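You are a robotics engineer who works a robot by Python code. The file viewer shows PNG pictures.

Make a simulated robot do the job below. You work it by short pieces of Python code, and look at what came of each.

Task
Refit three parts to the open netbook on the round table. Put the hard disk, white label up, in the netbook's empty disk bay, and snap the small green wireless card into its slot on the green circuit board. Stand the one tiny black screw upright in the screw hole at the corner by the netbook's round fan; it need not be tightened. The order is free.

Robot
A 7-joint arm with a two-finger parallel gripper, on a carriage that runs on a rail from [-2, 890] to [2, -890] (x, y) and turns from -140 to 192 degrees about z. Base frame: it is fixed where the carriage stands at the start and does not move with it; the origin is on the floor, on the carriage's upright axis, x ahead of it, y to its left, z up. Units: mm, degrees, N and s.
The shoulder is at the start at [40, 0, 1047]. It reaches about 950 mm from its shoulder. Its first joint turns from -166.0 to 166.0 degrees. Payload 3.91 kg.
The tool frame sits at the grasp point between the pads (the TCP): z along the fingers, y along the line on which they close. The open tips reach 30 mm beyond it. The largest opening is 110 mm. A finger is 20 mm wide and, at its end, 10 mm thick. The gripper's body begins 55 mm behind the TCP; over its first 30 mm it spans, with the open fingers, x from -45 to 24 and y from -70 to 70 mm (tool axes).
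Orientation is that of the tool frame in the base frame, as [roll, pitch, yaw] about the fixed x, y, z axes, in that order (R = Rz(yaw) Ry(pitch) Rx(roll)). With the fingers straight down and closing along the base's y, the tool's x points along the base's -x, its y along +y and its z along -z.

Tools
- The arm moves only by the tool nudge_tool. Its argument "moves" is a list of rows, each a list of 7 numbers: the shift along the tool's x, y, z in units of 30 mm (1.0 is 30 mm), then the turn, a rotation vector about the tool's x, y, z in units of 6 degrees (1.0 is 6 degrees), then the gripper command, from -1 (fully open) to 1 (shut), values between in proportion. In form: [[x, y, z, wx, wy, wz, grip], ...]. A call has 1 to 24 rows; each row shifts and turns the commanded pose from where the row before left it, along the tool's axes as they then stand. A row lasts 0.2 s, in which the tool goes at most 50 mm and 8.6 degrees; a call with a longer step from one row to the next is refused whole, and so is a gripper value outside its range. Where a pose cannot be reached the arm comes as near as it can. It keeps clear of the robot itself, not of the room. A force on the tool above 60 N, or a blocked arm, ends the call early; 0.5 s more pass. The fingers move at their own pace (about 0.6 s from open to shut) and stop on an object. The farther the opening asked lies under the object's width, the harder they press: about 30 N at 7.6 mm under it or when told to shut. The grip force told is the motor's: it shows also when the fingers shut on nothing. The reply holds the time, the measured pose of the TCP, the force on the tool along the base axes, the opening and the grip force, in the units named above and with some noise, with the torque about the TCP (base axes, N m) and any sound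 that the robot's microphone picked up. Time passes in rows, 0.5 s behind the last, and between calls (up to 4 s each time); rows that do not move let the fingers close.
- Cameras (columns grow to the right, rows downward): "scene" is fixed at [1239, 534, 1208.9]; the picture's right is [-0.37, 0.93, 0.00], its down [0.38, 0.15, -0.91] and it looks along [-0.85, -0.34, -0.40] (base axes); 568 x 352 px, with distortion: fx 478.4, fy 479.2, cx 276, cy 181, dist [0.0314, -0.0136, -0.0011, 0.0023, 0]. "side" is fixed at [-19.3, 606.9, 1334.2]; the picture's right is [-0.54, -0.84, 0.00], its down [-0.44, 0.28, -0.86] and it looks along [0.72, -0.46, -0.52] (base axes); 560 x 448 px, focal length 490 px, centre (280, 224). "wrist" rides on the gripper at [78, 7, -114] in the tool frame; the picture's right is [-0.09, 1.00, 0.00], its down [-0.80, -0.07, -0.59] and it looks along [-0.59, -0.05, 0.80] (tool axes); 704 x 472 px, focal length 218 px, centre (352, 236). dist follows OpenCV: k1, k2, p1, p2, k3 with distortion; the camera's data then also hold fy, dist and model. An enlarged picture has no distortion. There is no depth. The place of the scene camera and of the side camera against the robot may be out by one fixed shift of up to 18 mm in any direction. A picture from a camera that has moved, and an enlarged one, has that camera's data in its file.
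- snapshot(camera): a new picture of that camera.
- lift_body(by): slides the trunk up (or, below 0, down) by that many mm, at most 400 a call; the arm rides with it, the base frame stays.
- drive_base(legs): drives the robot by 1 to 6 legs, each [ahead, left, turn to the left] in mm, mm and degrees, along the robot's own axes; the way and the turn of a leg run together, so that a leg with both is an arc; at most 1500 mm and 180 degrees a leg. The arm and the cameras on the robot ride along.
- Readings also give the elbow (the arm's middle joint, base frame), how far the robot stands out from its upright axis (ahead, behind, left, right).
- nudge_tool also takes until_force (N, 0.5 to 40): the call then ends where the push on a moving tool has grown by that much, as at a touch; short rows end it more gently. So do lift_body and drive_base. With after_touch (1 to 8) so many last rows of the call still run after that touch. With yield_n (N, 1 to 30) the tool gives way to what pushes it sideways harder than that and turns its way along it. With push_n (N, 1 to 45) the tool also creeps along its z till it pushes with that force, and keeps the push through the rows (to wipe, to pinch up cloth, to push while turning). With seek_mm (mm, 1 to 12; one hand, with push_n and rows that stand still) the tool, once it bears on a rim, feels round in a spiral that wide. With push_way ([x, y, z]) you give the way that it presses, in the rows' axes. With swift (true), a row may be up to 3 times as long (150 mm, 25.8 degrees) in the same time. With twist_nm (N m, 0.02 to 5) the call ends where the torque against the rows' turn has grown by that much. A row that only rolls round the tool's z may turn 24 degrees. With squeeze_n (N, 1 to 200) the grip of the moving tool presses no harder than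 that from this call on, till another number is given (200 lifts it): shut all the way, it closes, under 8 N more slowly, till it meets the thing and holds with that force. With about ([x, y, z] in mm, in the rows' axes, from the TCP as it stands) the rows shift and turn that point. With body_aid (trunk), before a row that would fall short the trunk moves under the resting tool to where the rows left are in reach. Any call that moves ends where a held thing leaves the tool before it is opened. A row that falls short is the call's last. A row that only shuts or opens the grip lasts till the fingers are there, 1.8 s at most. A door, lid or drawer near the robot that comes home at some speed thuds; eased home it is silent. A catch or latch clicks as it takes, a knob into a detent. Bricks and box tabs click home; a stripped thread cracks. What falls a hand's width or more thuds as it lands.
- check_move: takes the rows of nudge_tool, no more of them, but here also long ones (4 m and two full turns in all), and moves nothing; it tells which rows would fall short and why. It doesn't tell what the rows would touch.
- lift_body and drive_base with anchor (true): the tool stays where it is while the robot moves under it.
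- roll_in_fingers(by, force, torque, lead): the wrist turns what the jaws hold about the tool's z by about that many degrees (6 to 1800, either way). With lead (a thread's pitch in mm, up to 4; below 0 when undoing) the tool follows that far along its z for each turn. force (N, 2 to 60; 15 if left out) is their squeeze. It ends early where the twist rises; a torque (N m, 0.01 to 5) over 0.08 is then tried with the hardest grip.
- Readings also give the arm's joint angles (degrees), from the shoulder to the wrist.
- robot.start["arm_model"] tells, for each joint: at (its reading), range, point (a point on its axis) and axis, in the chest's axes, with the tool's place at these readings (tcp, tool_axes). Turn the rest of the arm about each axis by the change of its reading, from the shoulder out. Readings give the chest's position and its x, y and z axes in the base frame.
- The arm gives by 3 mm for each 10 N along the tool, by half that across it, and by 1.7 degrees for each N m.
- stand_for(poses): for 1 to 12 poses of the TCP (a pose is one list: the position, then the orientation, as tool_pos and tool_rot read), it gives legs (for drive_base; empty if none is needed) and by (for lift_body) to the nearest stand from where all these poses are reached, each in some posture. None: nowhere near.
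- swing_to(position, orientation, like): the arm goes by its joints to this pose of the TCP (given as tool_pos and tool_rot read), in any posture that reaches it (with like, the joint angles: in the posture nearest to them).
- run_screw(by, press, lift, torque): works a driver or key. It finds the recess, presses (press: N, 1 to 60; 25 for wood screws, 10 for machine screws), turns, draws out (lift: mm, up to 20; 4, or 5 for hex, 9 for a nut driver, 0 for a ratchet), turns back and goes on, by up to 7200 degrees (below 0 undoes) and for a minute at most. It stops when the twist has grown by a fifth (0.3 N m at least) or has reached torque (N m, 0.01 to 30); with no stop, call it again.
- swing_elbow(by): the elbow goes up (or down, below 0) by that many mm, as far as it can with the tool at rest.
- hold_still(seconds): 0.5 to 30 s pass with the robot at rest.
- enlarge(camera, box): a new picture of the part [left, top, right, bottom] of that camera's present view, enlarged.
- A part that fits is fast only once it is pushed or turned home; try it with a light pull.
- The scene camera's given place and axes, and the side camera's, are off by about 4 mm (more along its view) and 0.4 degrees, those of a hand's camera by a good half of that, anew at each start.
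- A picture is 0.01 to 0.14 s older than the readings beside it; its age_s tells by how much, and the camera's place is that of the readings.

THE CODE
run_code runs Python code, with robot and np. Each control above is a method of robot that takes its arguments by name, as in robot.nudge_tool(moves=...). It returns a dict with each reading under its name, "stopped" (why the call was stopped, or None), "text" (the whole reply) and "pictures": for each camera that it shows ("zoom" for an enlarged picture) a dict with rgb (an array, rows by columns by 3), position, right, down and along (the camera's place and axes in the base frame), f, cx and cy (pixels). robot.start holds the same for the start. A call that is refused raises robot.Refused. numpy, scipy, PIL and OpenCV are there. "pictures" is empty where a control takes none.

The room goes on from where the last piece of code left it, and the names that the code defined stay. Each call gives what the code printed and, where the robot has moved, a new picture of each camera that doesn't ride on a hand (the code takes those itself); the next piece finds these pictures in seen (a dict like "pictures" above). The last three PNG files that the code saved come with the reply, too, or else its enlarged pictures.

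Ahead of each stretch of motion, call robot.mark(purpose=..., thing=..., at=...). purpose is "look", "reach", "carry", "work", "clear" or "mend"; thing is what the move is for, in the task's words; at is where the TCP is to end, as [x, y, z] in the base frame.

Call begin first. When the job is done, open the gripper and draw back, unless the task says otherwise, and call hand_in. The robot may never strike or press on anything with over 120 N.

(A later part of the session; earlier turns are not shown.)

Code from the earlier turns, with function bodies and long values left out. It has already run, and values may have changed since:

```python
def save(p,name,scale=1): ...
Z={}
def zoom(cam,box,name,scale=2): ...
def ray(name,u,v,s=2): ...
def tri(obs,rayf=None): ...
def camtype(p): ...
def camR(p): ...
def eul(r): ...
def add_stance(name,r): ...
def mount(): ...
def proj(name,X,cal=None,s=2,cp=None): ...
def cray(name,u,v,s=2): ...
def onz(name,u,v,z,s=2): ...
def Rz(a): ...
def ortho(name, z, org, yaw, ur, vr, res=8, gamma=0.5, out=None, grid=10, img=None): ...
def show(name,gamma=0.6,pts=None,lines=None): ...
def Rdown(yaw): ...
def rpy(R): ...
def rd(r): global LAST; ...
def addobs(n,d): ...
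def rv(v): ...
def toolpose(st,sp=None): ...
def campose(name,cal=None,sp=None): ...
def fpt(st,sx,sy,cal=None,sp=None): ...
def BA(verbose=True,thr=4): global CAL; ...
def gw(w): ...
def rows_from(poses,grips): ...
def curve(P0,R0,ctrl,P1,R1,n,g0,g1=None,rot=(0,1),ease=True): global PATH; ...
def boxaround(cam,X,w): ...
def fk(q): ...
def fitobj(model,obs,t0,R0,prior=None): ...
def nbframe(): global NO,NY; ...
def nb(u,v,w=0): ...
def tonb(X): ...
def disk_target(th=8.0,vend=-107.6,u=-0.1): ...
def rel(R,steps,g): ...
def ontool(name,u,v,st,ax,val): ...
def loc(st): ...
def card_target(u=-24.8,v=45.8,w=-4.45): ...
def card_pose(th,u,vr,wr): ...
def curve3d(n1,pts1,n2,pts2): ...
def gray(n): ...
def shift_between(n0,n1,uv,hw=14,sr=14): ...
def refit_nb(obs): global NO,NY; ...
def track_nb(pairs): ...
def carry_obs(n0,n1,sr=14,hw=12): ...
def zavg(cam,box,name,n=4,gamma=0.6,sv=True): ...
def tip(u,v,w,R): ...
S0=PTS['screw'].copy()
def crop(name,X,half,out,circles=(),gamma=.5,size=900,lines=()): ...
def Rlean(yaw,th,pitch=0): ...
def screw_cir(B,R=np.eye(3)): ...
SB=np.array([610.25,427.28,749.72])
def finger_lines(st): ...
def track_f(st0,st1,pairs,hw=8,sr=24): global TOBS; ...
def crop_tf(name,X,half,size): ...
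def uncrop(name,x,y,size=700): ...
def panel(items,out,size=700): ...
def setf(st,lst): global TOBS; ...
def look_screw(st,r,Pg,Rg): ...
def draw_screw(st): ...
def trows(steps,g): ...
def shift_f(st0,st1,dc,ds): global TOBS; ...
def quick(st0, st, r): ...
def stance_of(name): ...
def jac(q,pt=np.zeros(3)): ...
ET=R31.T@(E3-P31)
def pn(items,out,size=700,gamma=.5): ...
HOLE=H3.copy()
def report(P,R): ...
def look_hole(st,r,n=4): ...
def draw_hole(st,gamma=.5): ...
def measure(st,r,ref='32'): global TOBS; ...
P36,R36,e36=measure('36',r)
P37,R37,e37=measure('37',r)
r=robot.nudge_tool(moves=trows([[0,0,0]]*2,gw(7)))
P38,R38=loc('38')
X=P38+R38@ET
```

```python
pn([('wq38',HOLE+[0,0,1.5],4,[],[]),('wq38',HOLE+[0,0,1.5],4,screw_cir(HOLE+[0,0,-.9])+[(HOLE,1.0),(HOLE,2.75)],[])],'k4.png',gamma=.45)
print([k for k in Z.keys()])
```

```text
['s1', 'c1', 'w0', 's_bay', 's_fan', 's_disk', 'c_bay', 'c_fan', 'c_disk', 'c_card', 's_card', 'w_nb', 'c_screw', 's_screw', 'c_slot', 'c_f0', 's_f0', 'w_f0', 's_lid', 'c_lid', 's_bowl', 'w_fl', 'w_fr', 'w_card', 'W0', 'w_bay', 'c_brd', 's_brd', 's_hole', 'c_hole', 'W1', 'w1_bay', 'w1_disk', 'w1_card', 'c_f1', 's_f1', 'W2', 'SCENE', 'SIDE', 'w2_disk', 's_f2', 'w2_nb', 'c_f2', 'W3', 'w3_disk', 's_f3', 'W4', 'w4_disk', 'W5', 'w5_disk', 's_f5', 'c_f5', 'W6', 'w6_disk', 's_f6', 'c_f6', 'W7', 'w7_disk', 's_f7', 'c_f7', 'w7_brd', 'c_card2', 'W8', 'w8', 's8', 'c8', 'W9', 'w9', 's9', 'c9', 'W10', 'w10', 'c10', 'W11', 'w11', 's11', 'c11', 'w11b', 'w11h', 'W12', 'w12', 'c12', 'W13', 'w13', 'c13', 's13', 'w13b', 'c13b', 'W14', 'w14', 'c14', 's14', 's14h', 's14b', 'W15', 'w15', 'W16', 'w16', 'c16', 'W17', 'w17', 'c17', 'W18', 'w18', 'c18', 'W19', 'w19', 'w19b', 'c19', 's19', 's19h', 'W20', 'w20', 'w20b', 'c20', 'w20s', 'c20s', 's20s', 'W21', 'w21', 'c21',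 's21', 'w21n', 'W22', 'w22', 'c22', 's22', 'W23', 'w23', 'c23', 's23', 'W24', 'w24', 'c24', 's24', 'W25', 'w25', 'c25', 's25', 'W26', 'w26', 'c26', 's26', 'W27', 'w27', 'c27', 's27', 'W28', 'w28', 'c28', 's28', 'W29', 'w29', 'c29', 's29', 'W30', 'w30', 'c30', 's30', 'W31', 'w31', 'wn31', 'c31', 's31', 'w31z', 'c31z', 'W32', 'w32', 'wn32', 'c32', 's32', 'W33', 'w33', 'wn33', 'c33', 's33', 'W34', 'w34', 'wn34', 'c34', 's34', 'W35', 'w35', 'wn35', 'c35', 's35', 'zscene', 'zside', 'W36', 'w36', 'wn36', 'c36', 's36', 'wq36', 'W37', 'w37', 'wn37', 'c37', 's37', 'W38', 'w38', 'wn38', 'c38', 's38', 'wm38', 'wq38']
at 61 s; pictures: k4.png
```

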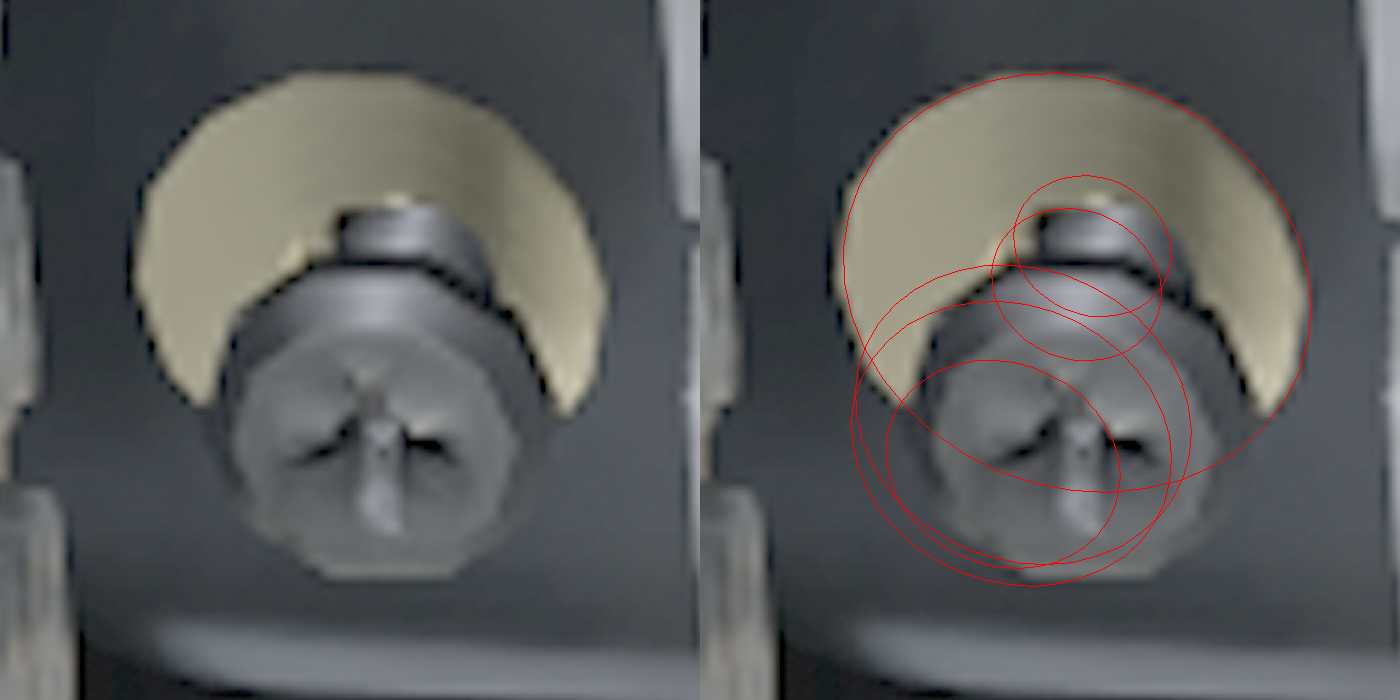

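```python
up=-R38[:,2]*0.6+np.array([0,0,.4]);up/=np.linalg.norm(up)
steps=[up*2,up*4,up*8,up*10,up*6]
robot.mark(purpose='clear',thing='tiny black screw',at=[float(a) for a in P38+sum(steps)])
r=robot.nudge_tool(moves=rel(R38,steps,gw(7)));rd(r)
add_stance('39',r)
u,v=proj('W39',HOLE+[0,0,2],s=1);print(u,v)
zavg('wrist',[int(u-9),int(v-6),int(u+9),int(v+6)],'wq39',n=10,gamma=.45)
zavg('wrist',[250,30,650,298],'wn39',n=2,sv=False)
zavg('scene',boxaround('scene',HOLE+[0,0,3],20),'c39',n=12,gamma=.45)
zavg('side',boxaround('side',HOLE+[0,0,3],20),'s39',n=12,gamma=.45)
```

```text
clock: 62.1
tool_pos: [678.6, 387.6, 829.3]
tool_rot: [-167.5, -0.7, -91.3]
wrist_force: [1.1, -0.8, 0.5]
wrist_torque: [0.01, 0.01, 0.01]
grip_width: 7.2
grasp_force: 0.0
joint angles: [1.1, 51.8, 15.3, 83.7, -25.4, 35.5, -61.9]
elbow: [360.5, 302.1, 1248.6]
joints allow a turn about the tool's z of: [290.0, -130.0]
trunk travel left (down, up): [-488.0, 102.0]
robot x, y, heading: [2.4, 301.5, -0.2]
stands out: [722.0, 209.0, 801.0, 1400.0]
chest position: [-1.1, 300.0, 1042.8]
chest axes: [[1.0, -0.0015, -0.0001], [0.0015, 1.0, 0.0], [0.0001, 0.0, 1.0]]
mount [  77.19    8.56 -112.89] [-27.66 -30.19  91.65]
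358.52788936462025 195.02843013927355
at 62 s; pictures: scene, side, wq39.png, c39.png, s39.png
```

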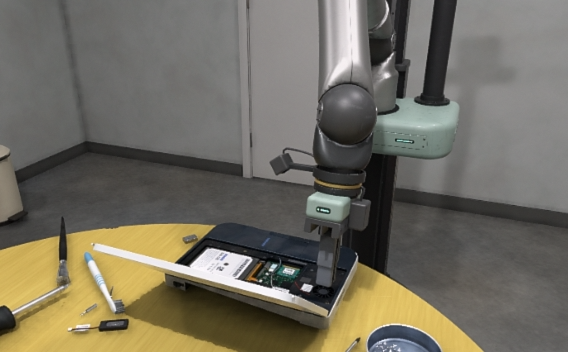

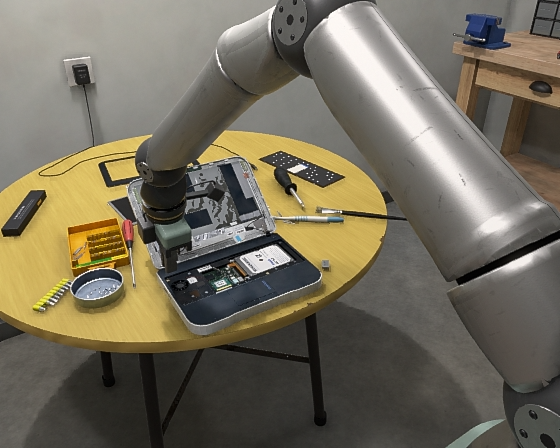

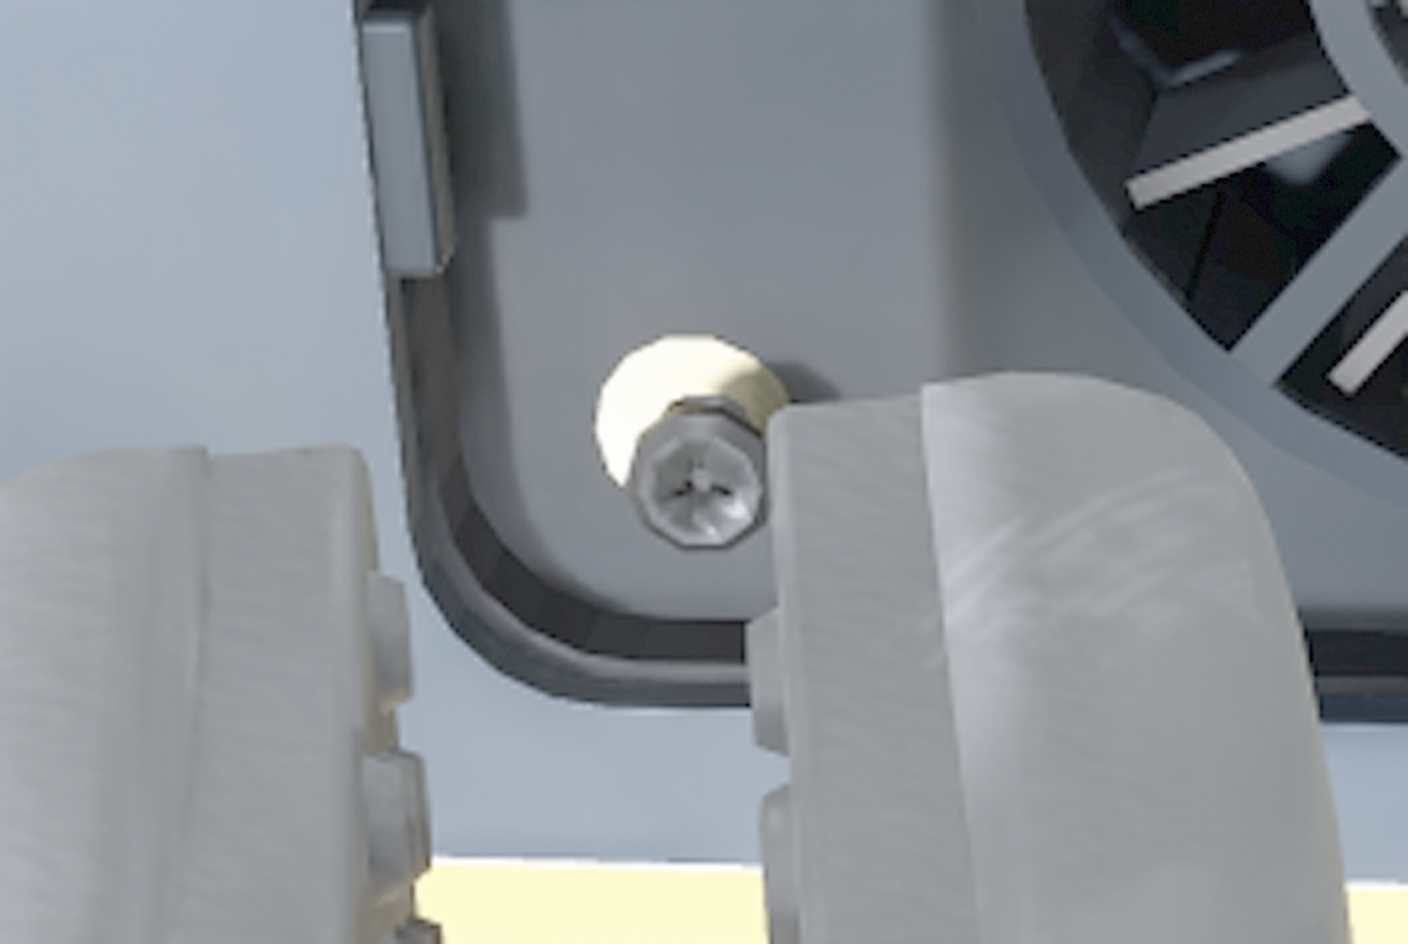

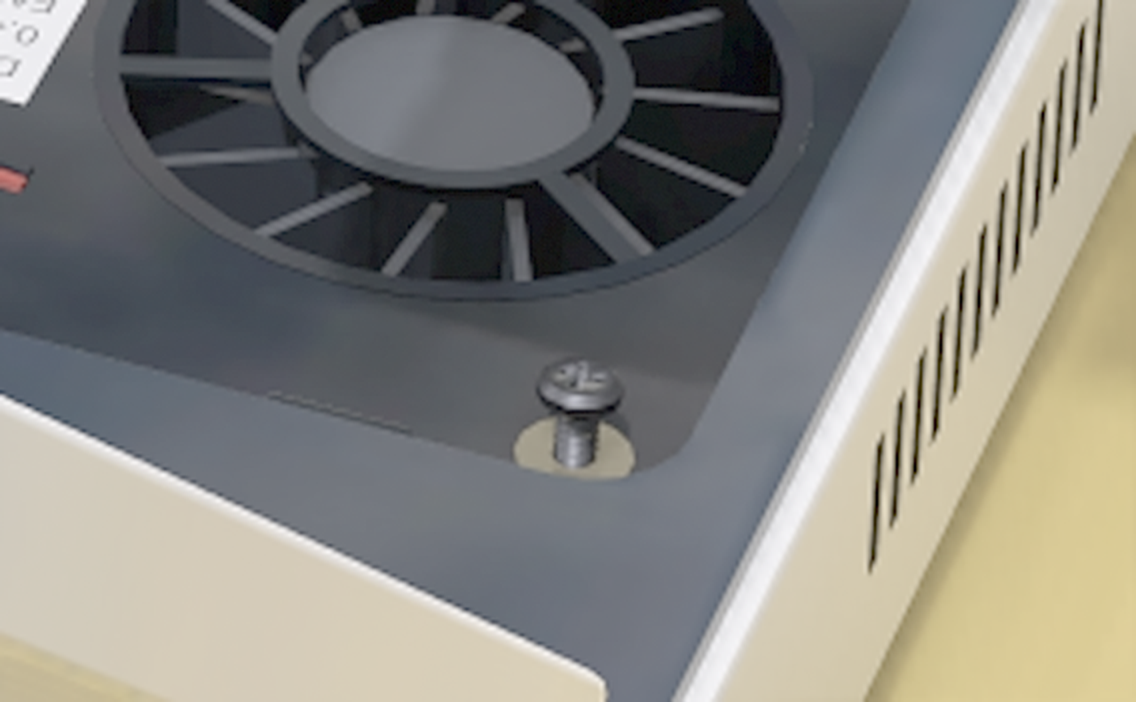

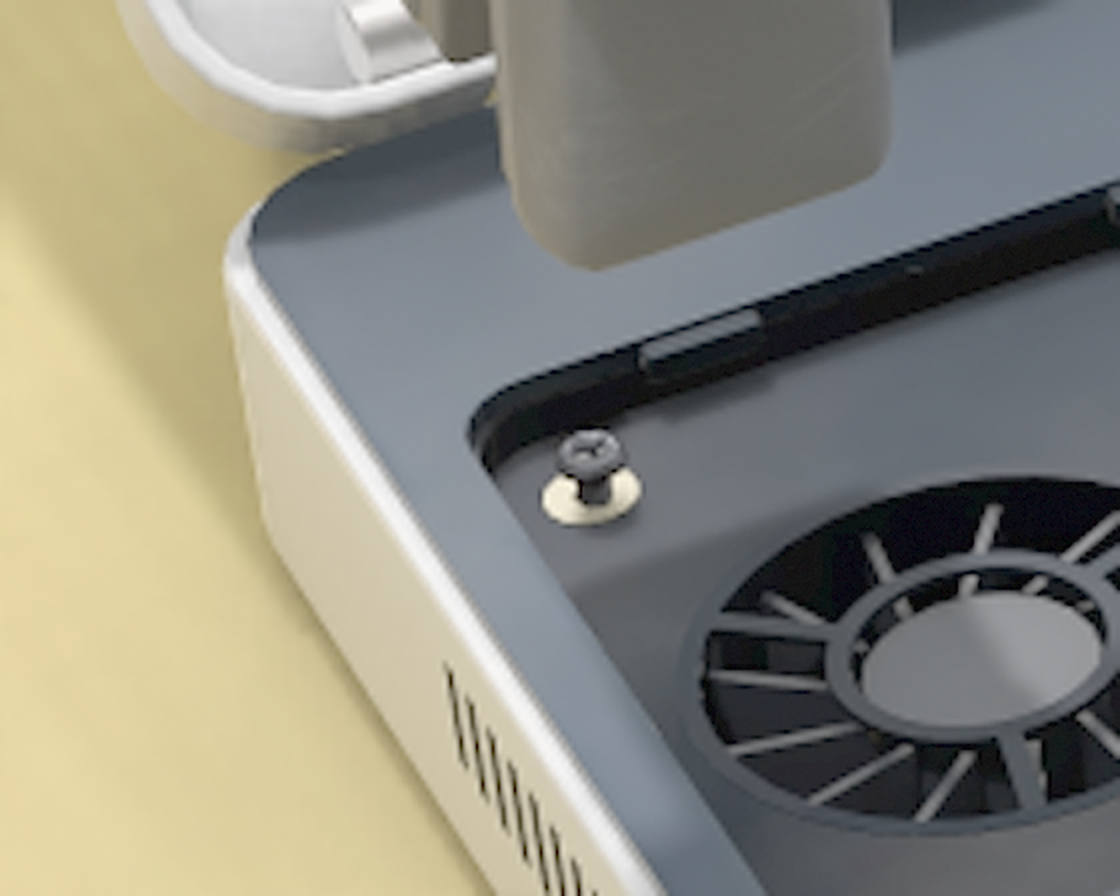

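```python
pn([('wq39',HOLE+[0,0,1.5],5,[],[]),('wq39',HOLE+[0,0,1.5],5,screw_cir(HOLE+[0,0,-.9])+[(HOLE,1.0),(HOLE,2.75)],[])],'k3.png',gamma=.7)
pn([('c39',HOLE+[0,0,1.5],5,[],[]),('c39',HOLE+[0,0,1.5],5,screw_cir(HOLE+[0,0,-.9])+[(HOLE,1.0),(HOLE,2.75)],[])],'k4.png',gamma=.5)
pn([('s39',HOLE+[0,0,1.5],5,[],[]),('s39',HOLE+[0,0,1.5],5,screw_cir(HOLE+[0,0,-.9])+[(HOLE,1.0),(HOLE,2.75)],[])],'k5.png',gamma=.5)
```

```text
at 62 s; pictures: k3.png, k4.png, k5.png
```

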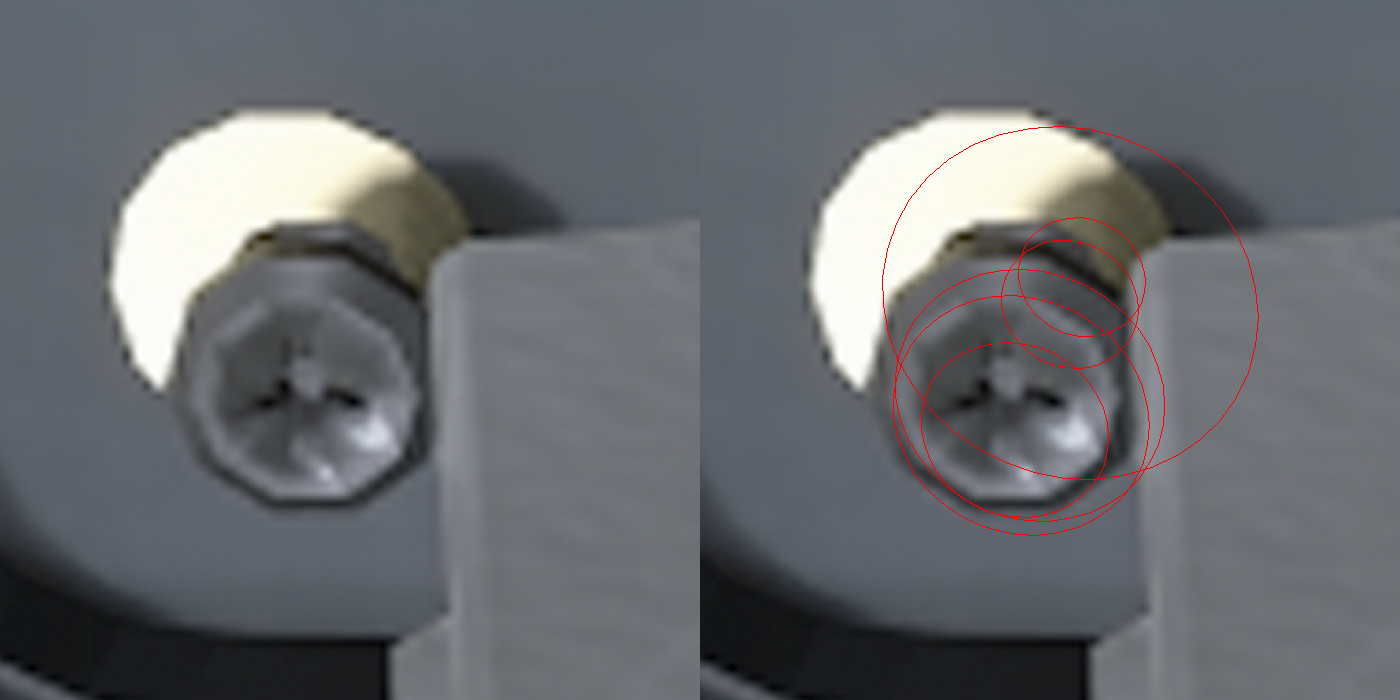

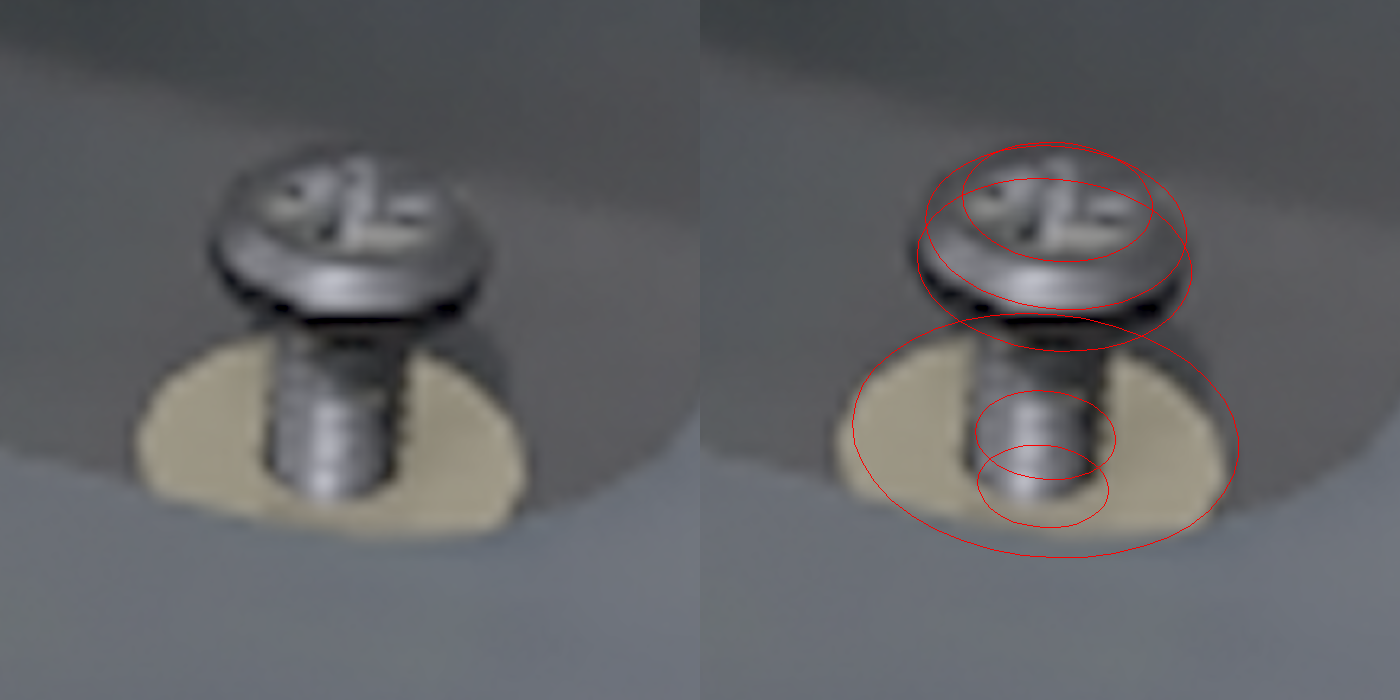

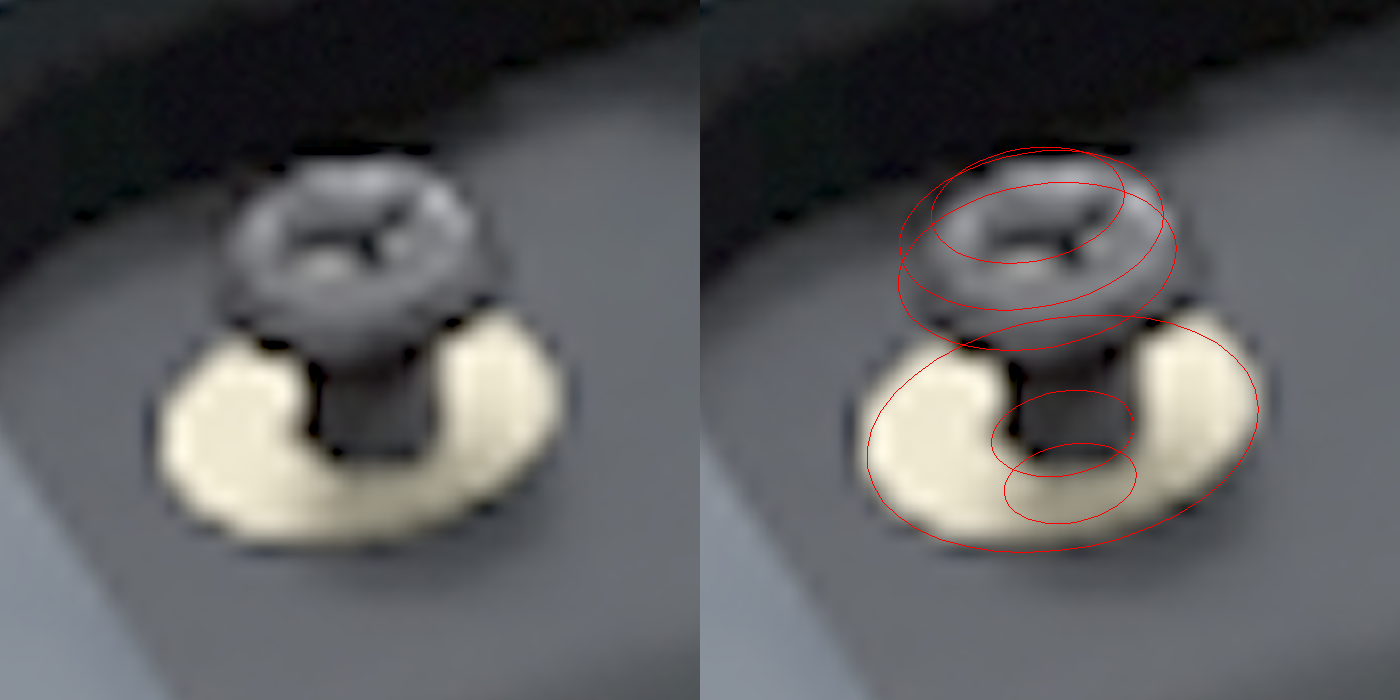

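```python
r=robot.hold_still(seconds=2.5);rd(r)
add_stance('40',r)
u,v=proj('W40',HOLE+[0,0,2],s=1)
BW=[int(u-9),int(v-6),int(u+9),int(v+6)];BC=boxaround('scene',HOLE+[0,0,3],20);BS=boxaround('side',HOLE+[0,0,3],20)
zavg('wrist',BW,'wq40',n=10,sv=False)
zavg('scene',BC,'c40',n=12,sv=False)
zavg('side',BS,'s40',n=12,sv=False)
H=HOLE+[0,0,1.5]
pn([('wq39',H,5,[],[]),('wq40',H,5,[],[])],'k3.png',gamma=.7)
pn([('c39',H,5,[],[]),('c40',H,5,[],[])],'k4.png',gamma=.5)
pn([('s39',H,5,[],[]),('s40',H,5,[],[])],'k5.png',gamma=.5)
```

```text
clock: 64.6
tool_pos: [678.7, 387.5, 829.2]
tool_rot: [-167.5, -0.7, -91.3]
wrist_force: [0.6, 0.1, -0.2]
mean force: [-0.07, 0.23, 0.0]
wrist_torque: [-0.02, 0.0, 0.03]
grip_width: 7.2
grasp_force: 0.0
joint angles: [1.1, 51.8, 15.3, 83.7, -25.4, 35.5, -61.9]
elbow: [362.8, 301.5, 1250.1]
trunk travel left (down, up): [-488.0, 102.0]
robot x, y, heading: [2.5, 301.5, -0.2]
stands out: [722.0, 209.0, 801.0, 1400.0]
chest position: [-1.1, 300.0, 1042.8]
chest axes: [[1.0, -0.0015, 0.0], [0.0015, 1.0, 0.0], [0.0, 0.0, 1.0]]
mount [  77.2     8.65 -112.91] [-27.65 -30.19  91.67]
at 65 s; pictures: scene, side, k3.png, k4.png, k5.png
```

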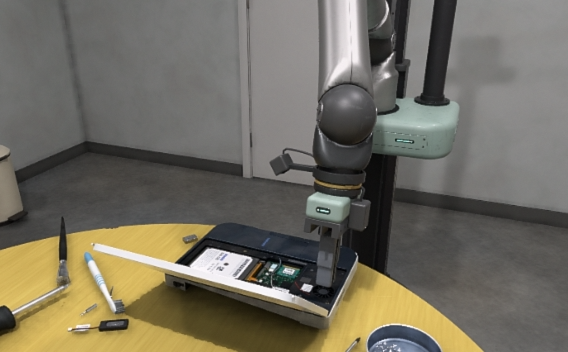

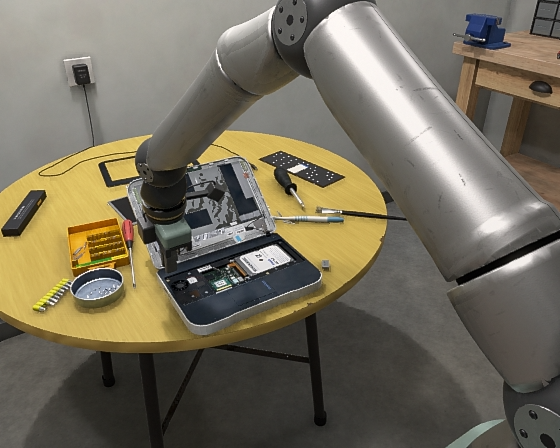

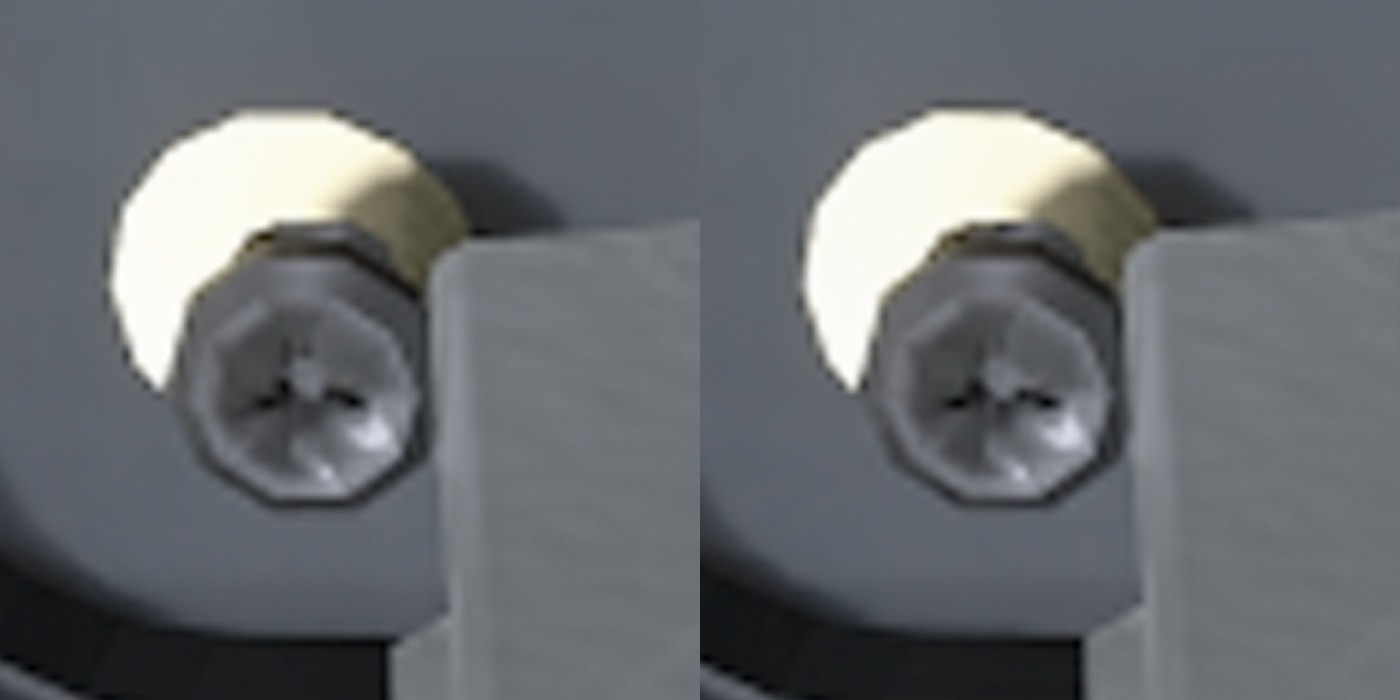

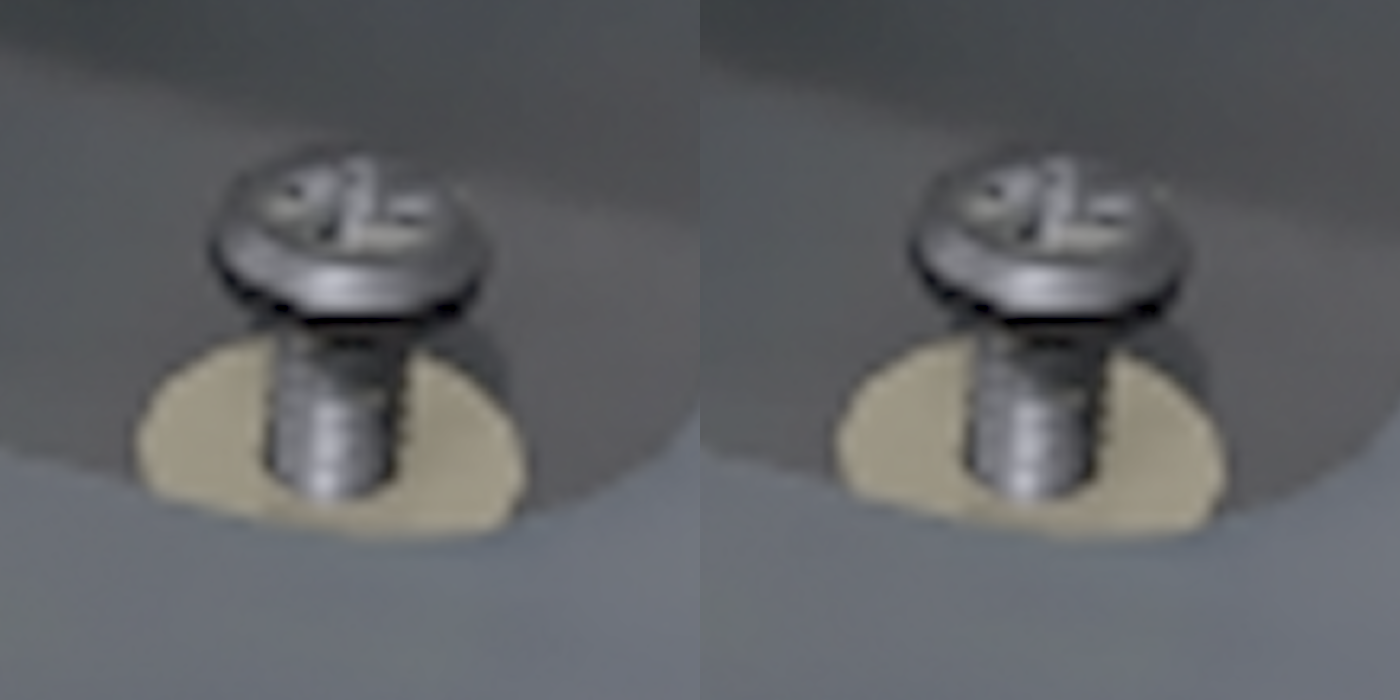

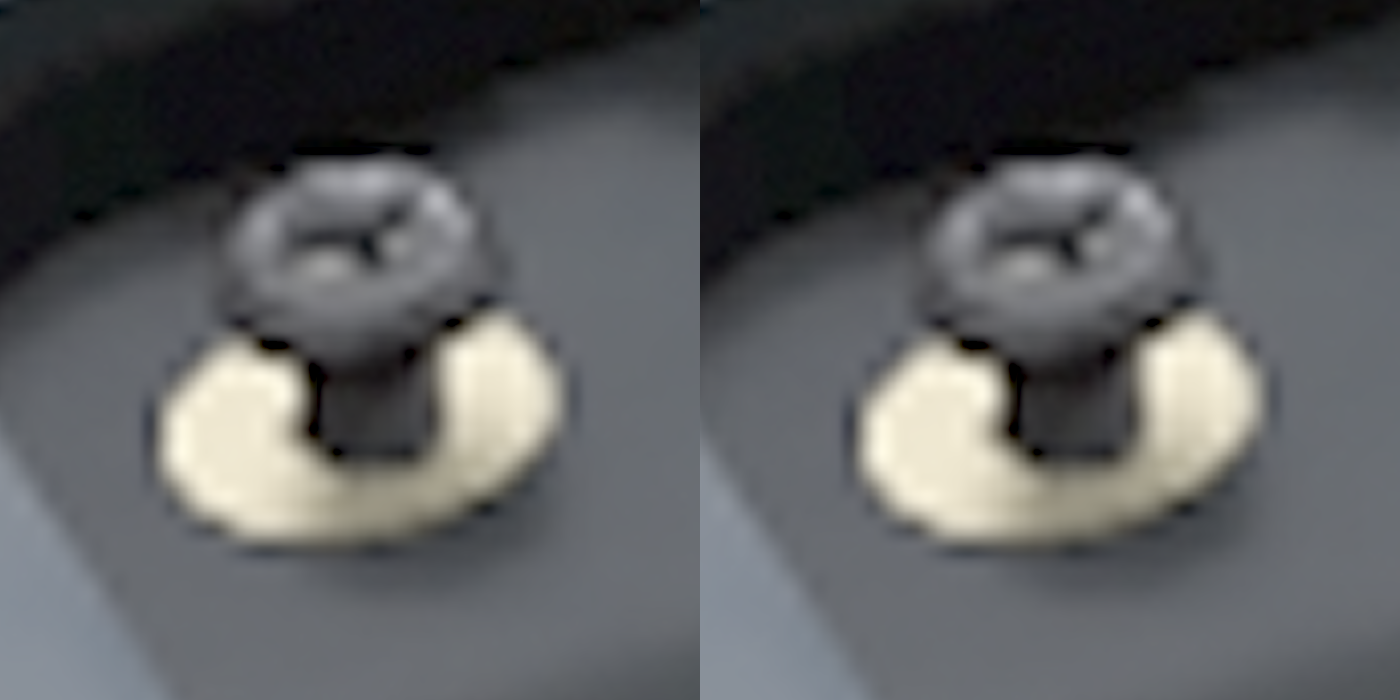

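```python
pn([('w31z',HOLE,4,[],[]),('w11h',HOLE,4,[],[])],'k3.png',gamma=.5)
pn([('c31z',HOLE,4,[],[]),('w31',HOLE,4,[],[])],'k4.png',gamma=.5)
pn([('c_hole',HOLE,5,[],[]),('s19h',HOLE,5,[],[])],'k5.png',gamma=.5)
```

```text
at 65 s; pictures: k3.png, k4.png, k5.png
```

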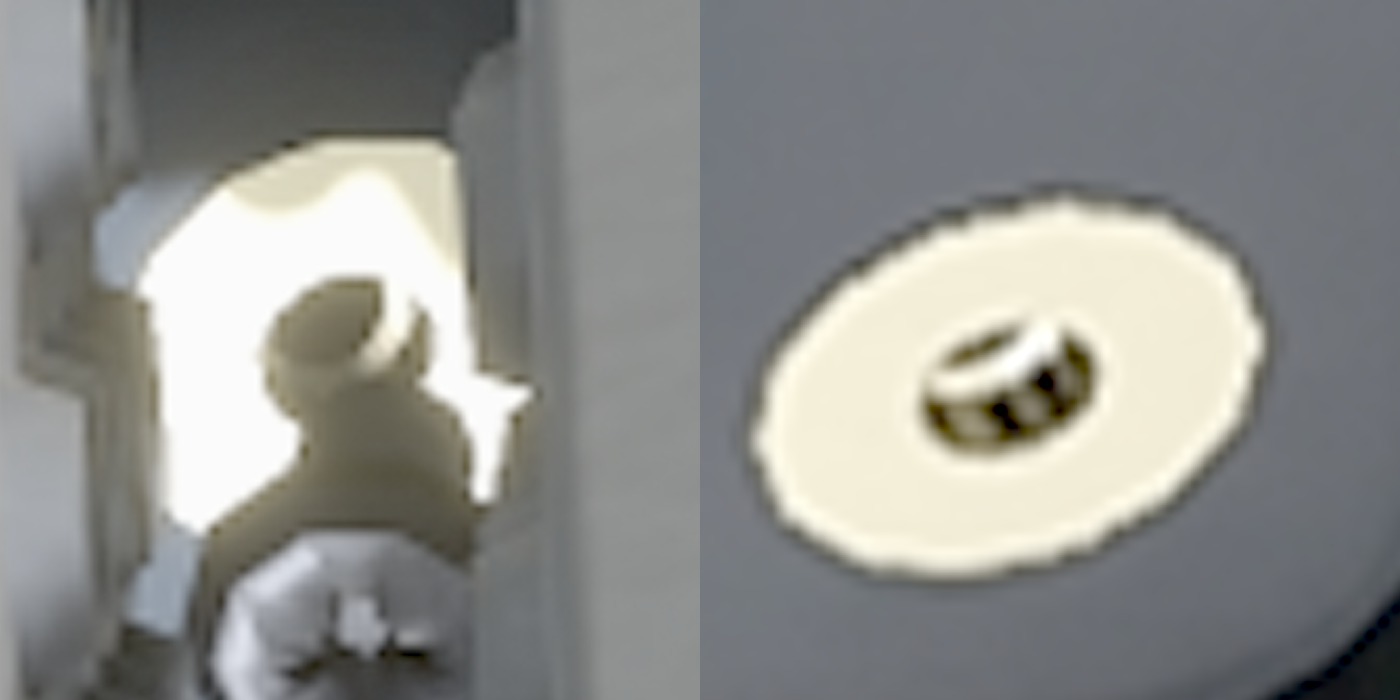

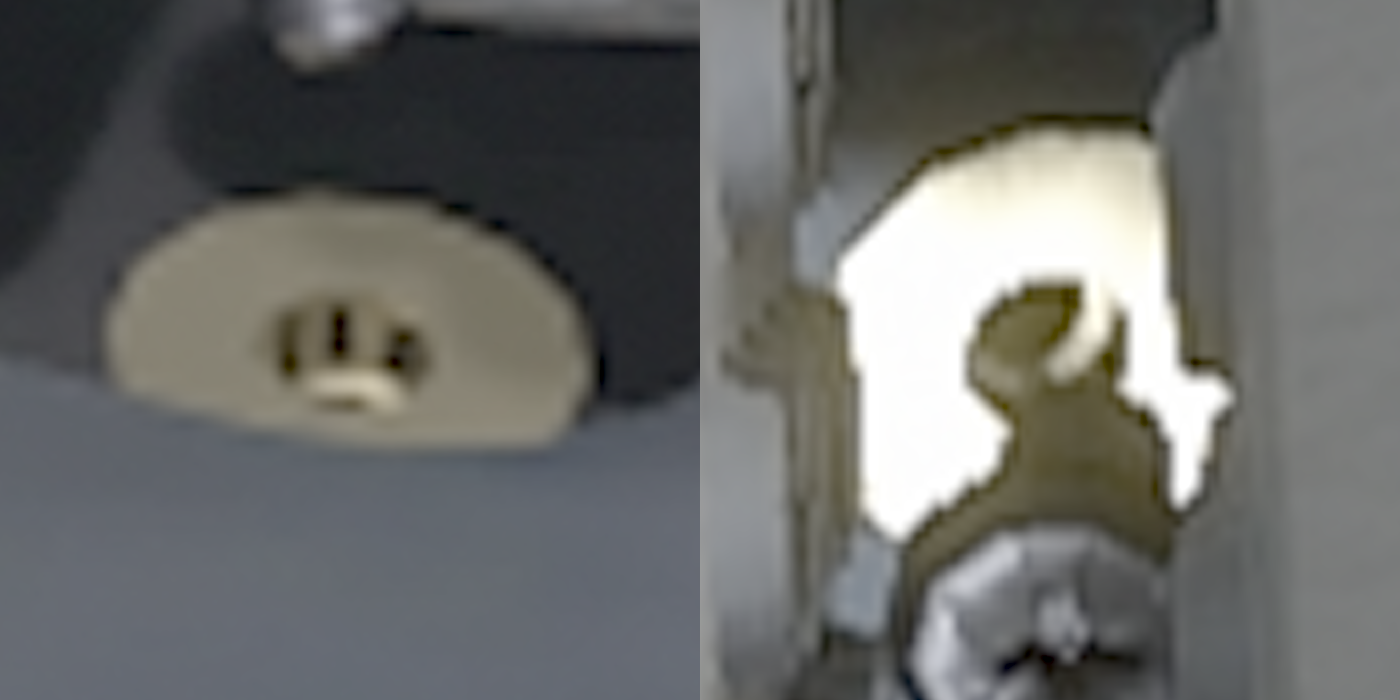

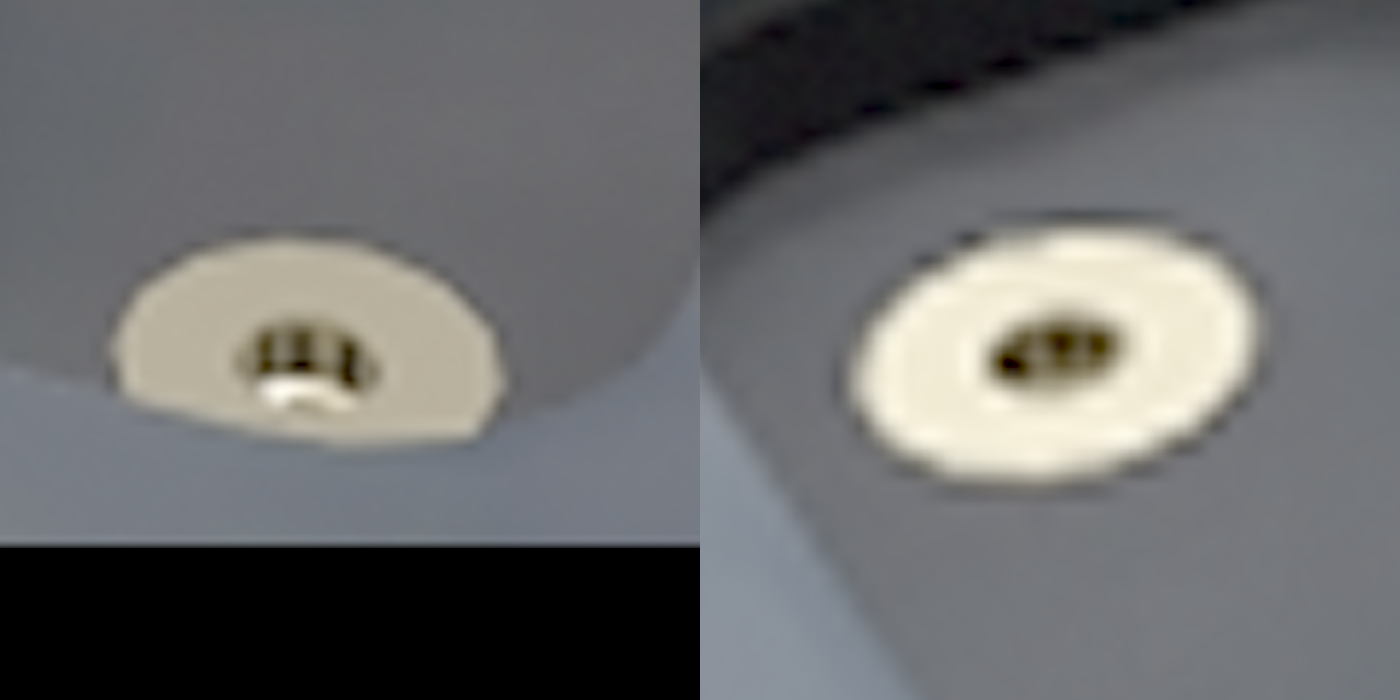

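```python
for n in('c20s','s20s','w20s'): show(n,.6)
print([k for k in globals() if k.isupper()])
```

```text
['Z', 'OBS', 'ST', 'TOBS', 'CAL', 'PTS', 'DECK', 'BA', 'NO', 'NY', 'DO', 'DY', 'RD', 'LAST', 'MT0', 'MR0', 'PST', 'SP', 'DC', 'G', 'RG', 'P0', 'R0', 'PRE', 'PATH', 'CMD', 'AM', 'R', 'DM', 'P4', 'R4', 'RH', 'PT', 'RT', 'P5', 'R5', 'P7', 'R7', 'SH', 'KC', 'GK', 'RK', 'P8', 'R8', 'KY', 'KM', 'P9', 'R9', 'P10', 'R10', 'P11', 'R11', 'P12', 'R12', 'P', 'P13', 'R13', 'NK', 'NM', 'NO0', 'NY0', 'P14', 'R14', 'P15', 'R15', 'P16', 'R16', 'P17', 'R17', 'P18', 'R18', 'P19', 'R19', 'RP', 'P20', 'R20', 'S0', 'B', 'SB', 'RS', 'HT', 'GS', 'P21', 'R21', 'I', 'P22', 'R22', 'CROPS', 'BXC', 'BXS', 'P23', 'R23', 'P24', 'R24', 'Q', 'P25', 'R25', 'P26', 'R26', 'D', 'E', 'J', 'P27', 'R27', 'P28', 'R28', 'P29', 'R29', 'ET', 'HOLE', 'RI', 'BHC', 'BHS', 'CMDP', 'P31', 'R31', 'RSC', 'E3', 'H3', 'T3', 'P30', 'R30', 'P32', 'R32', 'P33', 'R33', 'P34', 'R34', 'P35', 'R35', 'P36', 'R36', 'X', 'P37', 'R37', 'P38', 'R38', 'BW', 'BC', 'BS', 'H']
at 65 s; pictures: c20s.png, s20s.png, w20s.png
```

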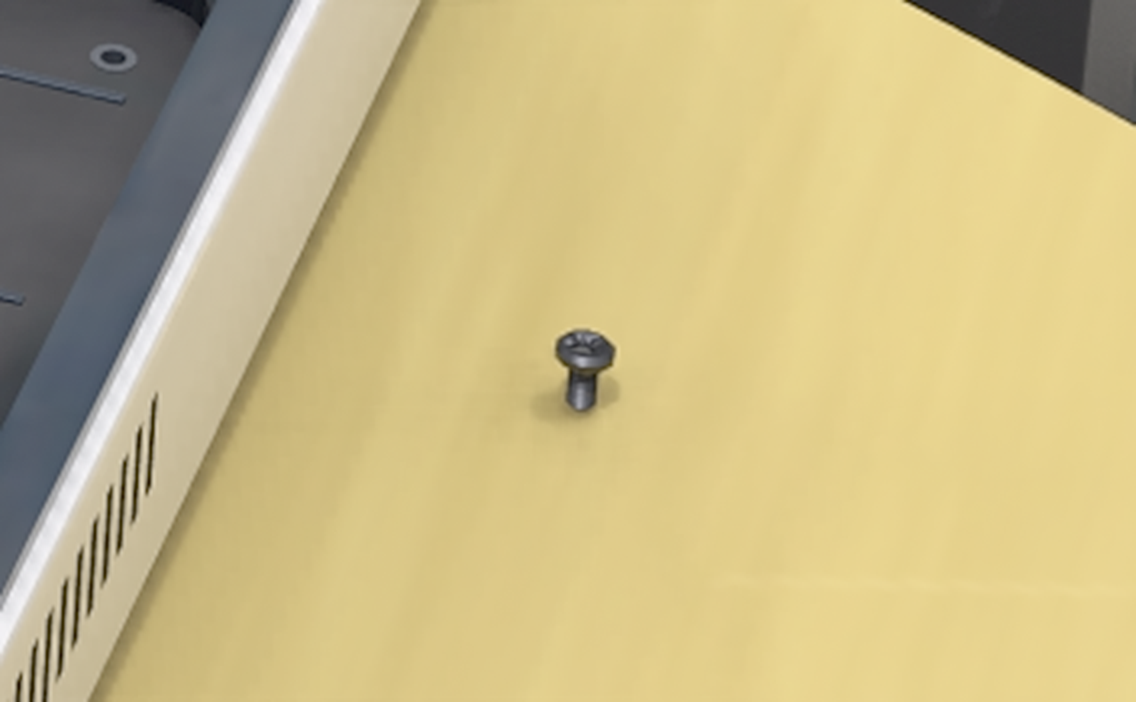

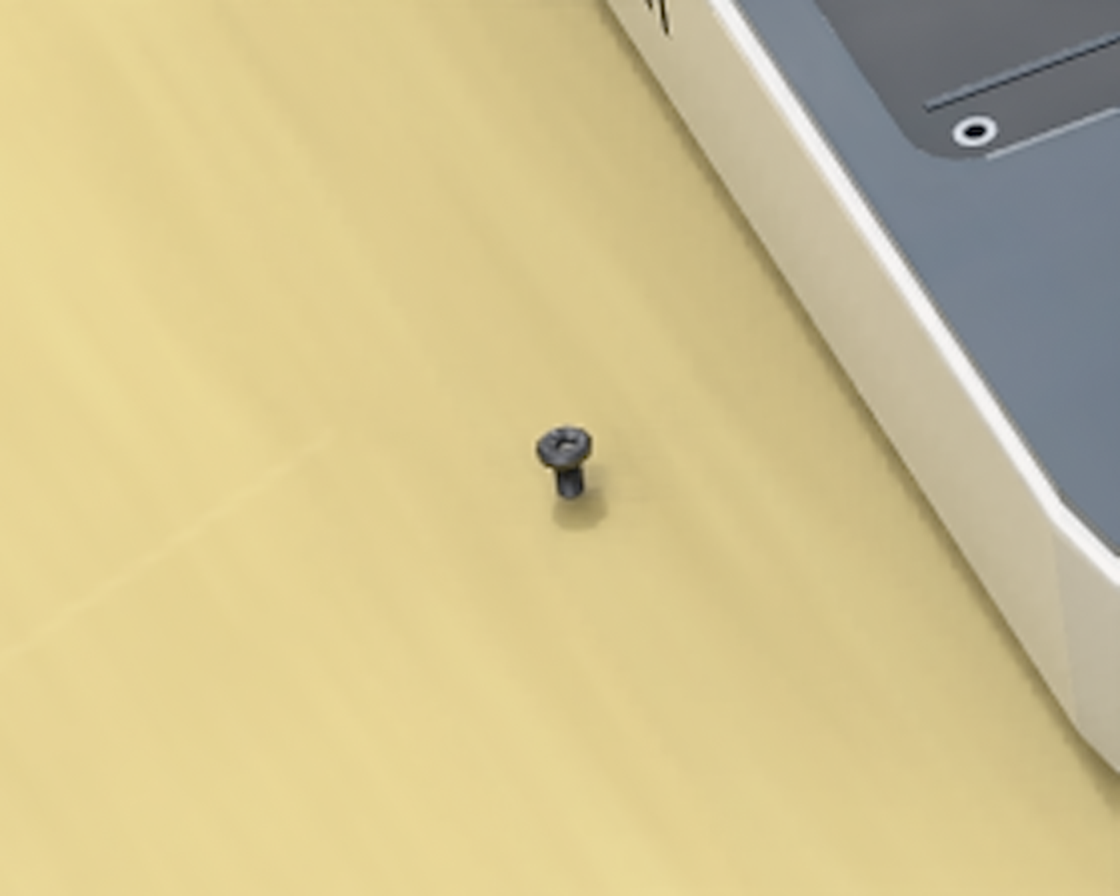

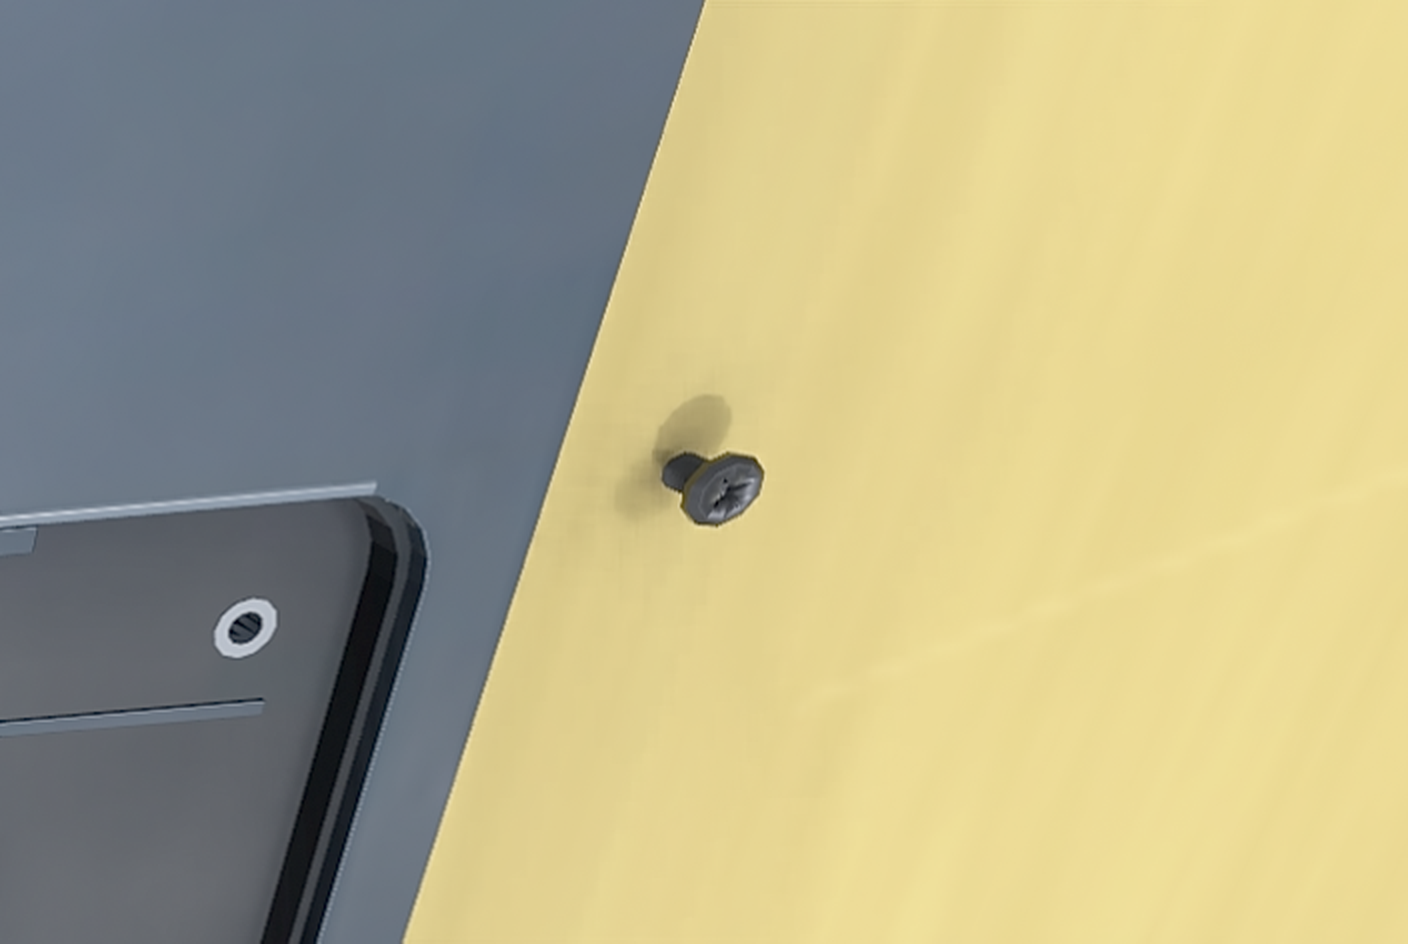

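```python
print(SB,S0)
for n,X in(('c20s',SB),('c40',HOLE),('s20s',SB),('s40',HOLE),('wq40',HOLE),('wq38',HOLE)):
    c,_=campose(n);d=c-X;print(n,'elev',np.degrees(np.arcsin(d[2]/np.linalg.norm(d))),'az',np.degrees(np.arctan2(d[1],d[0])))
pn([('c20s',SB+[0,0,2.3],5,[],[]),('c40',HOLE+[0,0,1.5],5,[],[])],'k4.png',gamma=.5)
pn([('s20s',SB+[0,0,2.3],5,[],[]),('s40',HOLE+[0,0,1.5],5,[],[])],'k5.png',gamma=.5)
zavg('side',[140,225,340,345],'sall',n=4,gamma=.6)
```

```text
[610.25 427.28 749.72] [610.15 427.13 754.35]
c20s elev 35.7367433627083 az 9.554696441061841
c40 elev 37.81043587245008 az 14.391985141020777
s20s elev 40.99804040293656 az 164.41085957744193
s40 elev 36.74164867531917 az 163.48403982375635
wq40 elev 62.2649143625341 az -116.7049344177981
wq38 elev 57.9006676875714 az -115.12006875606437
at 65 s; pictures: k4.png, k5.png, sall.png
```

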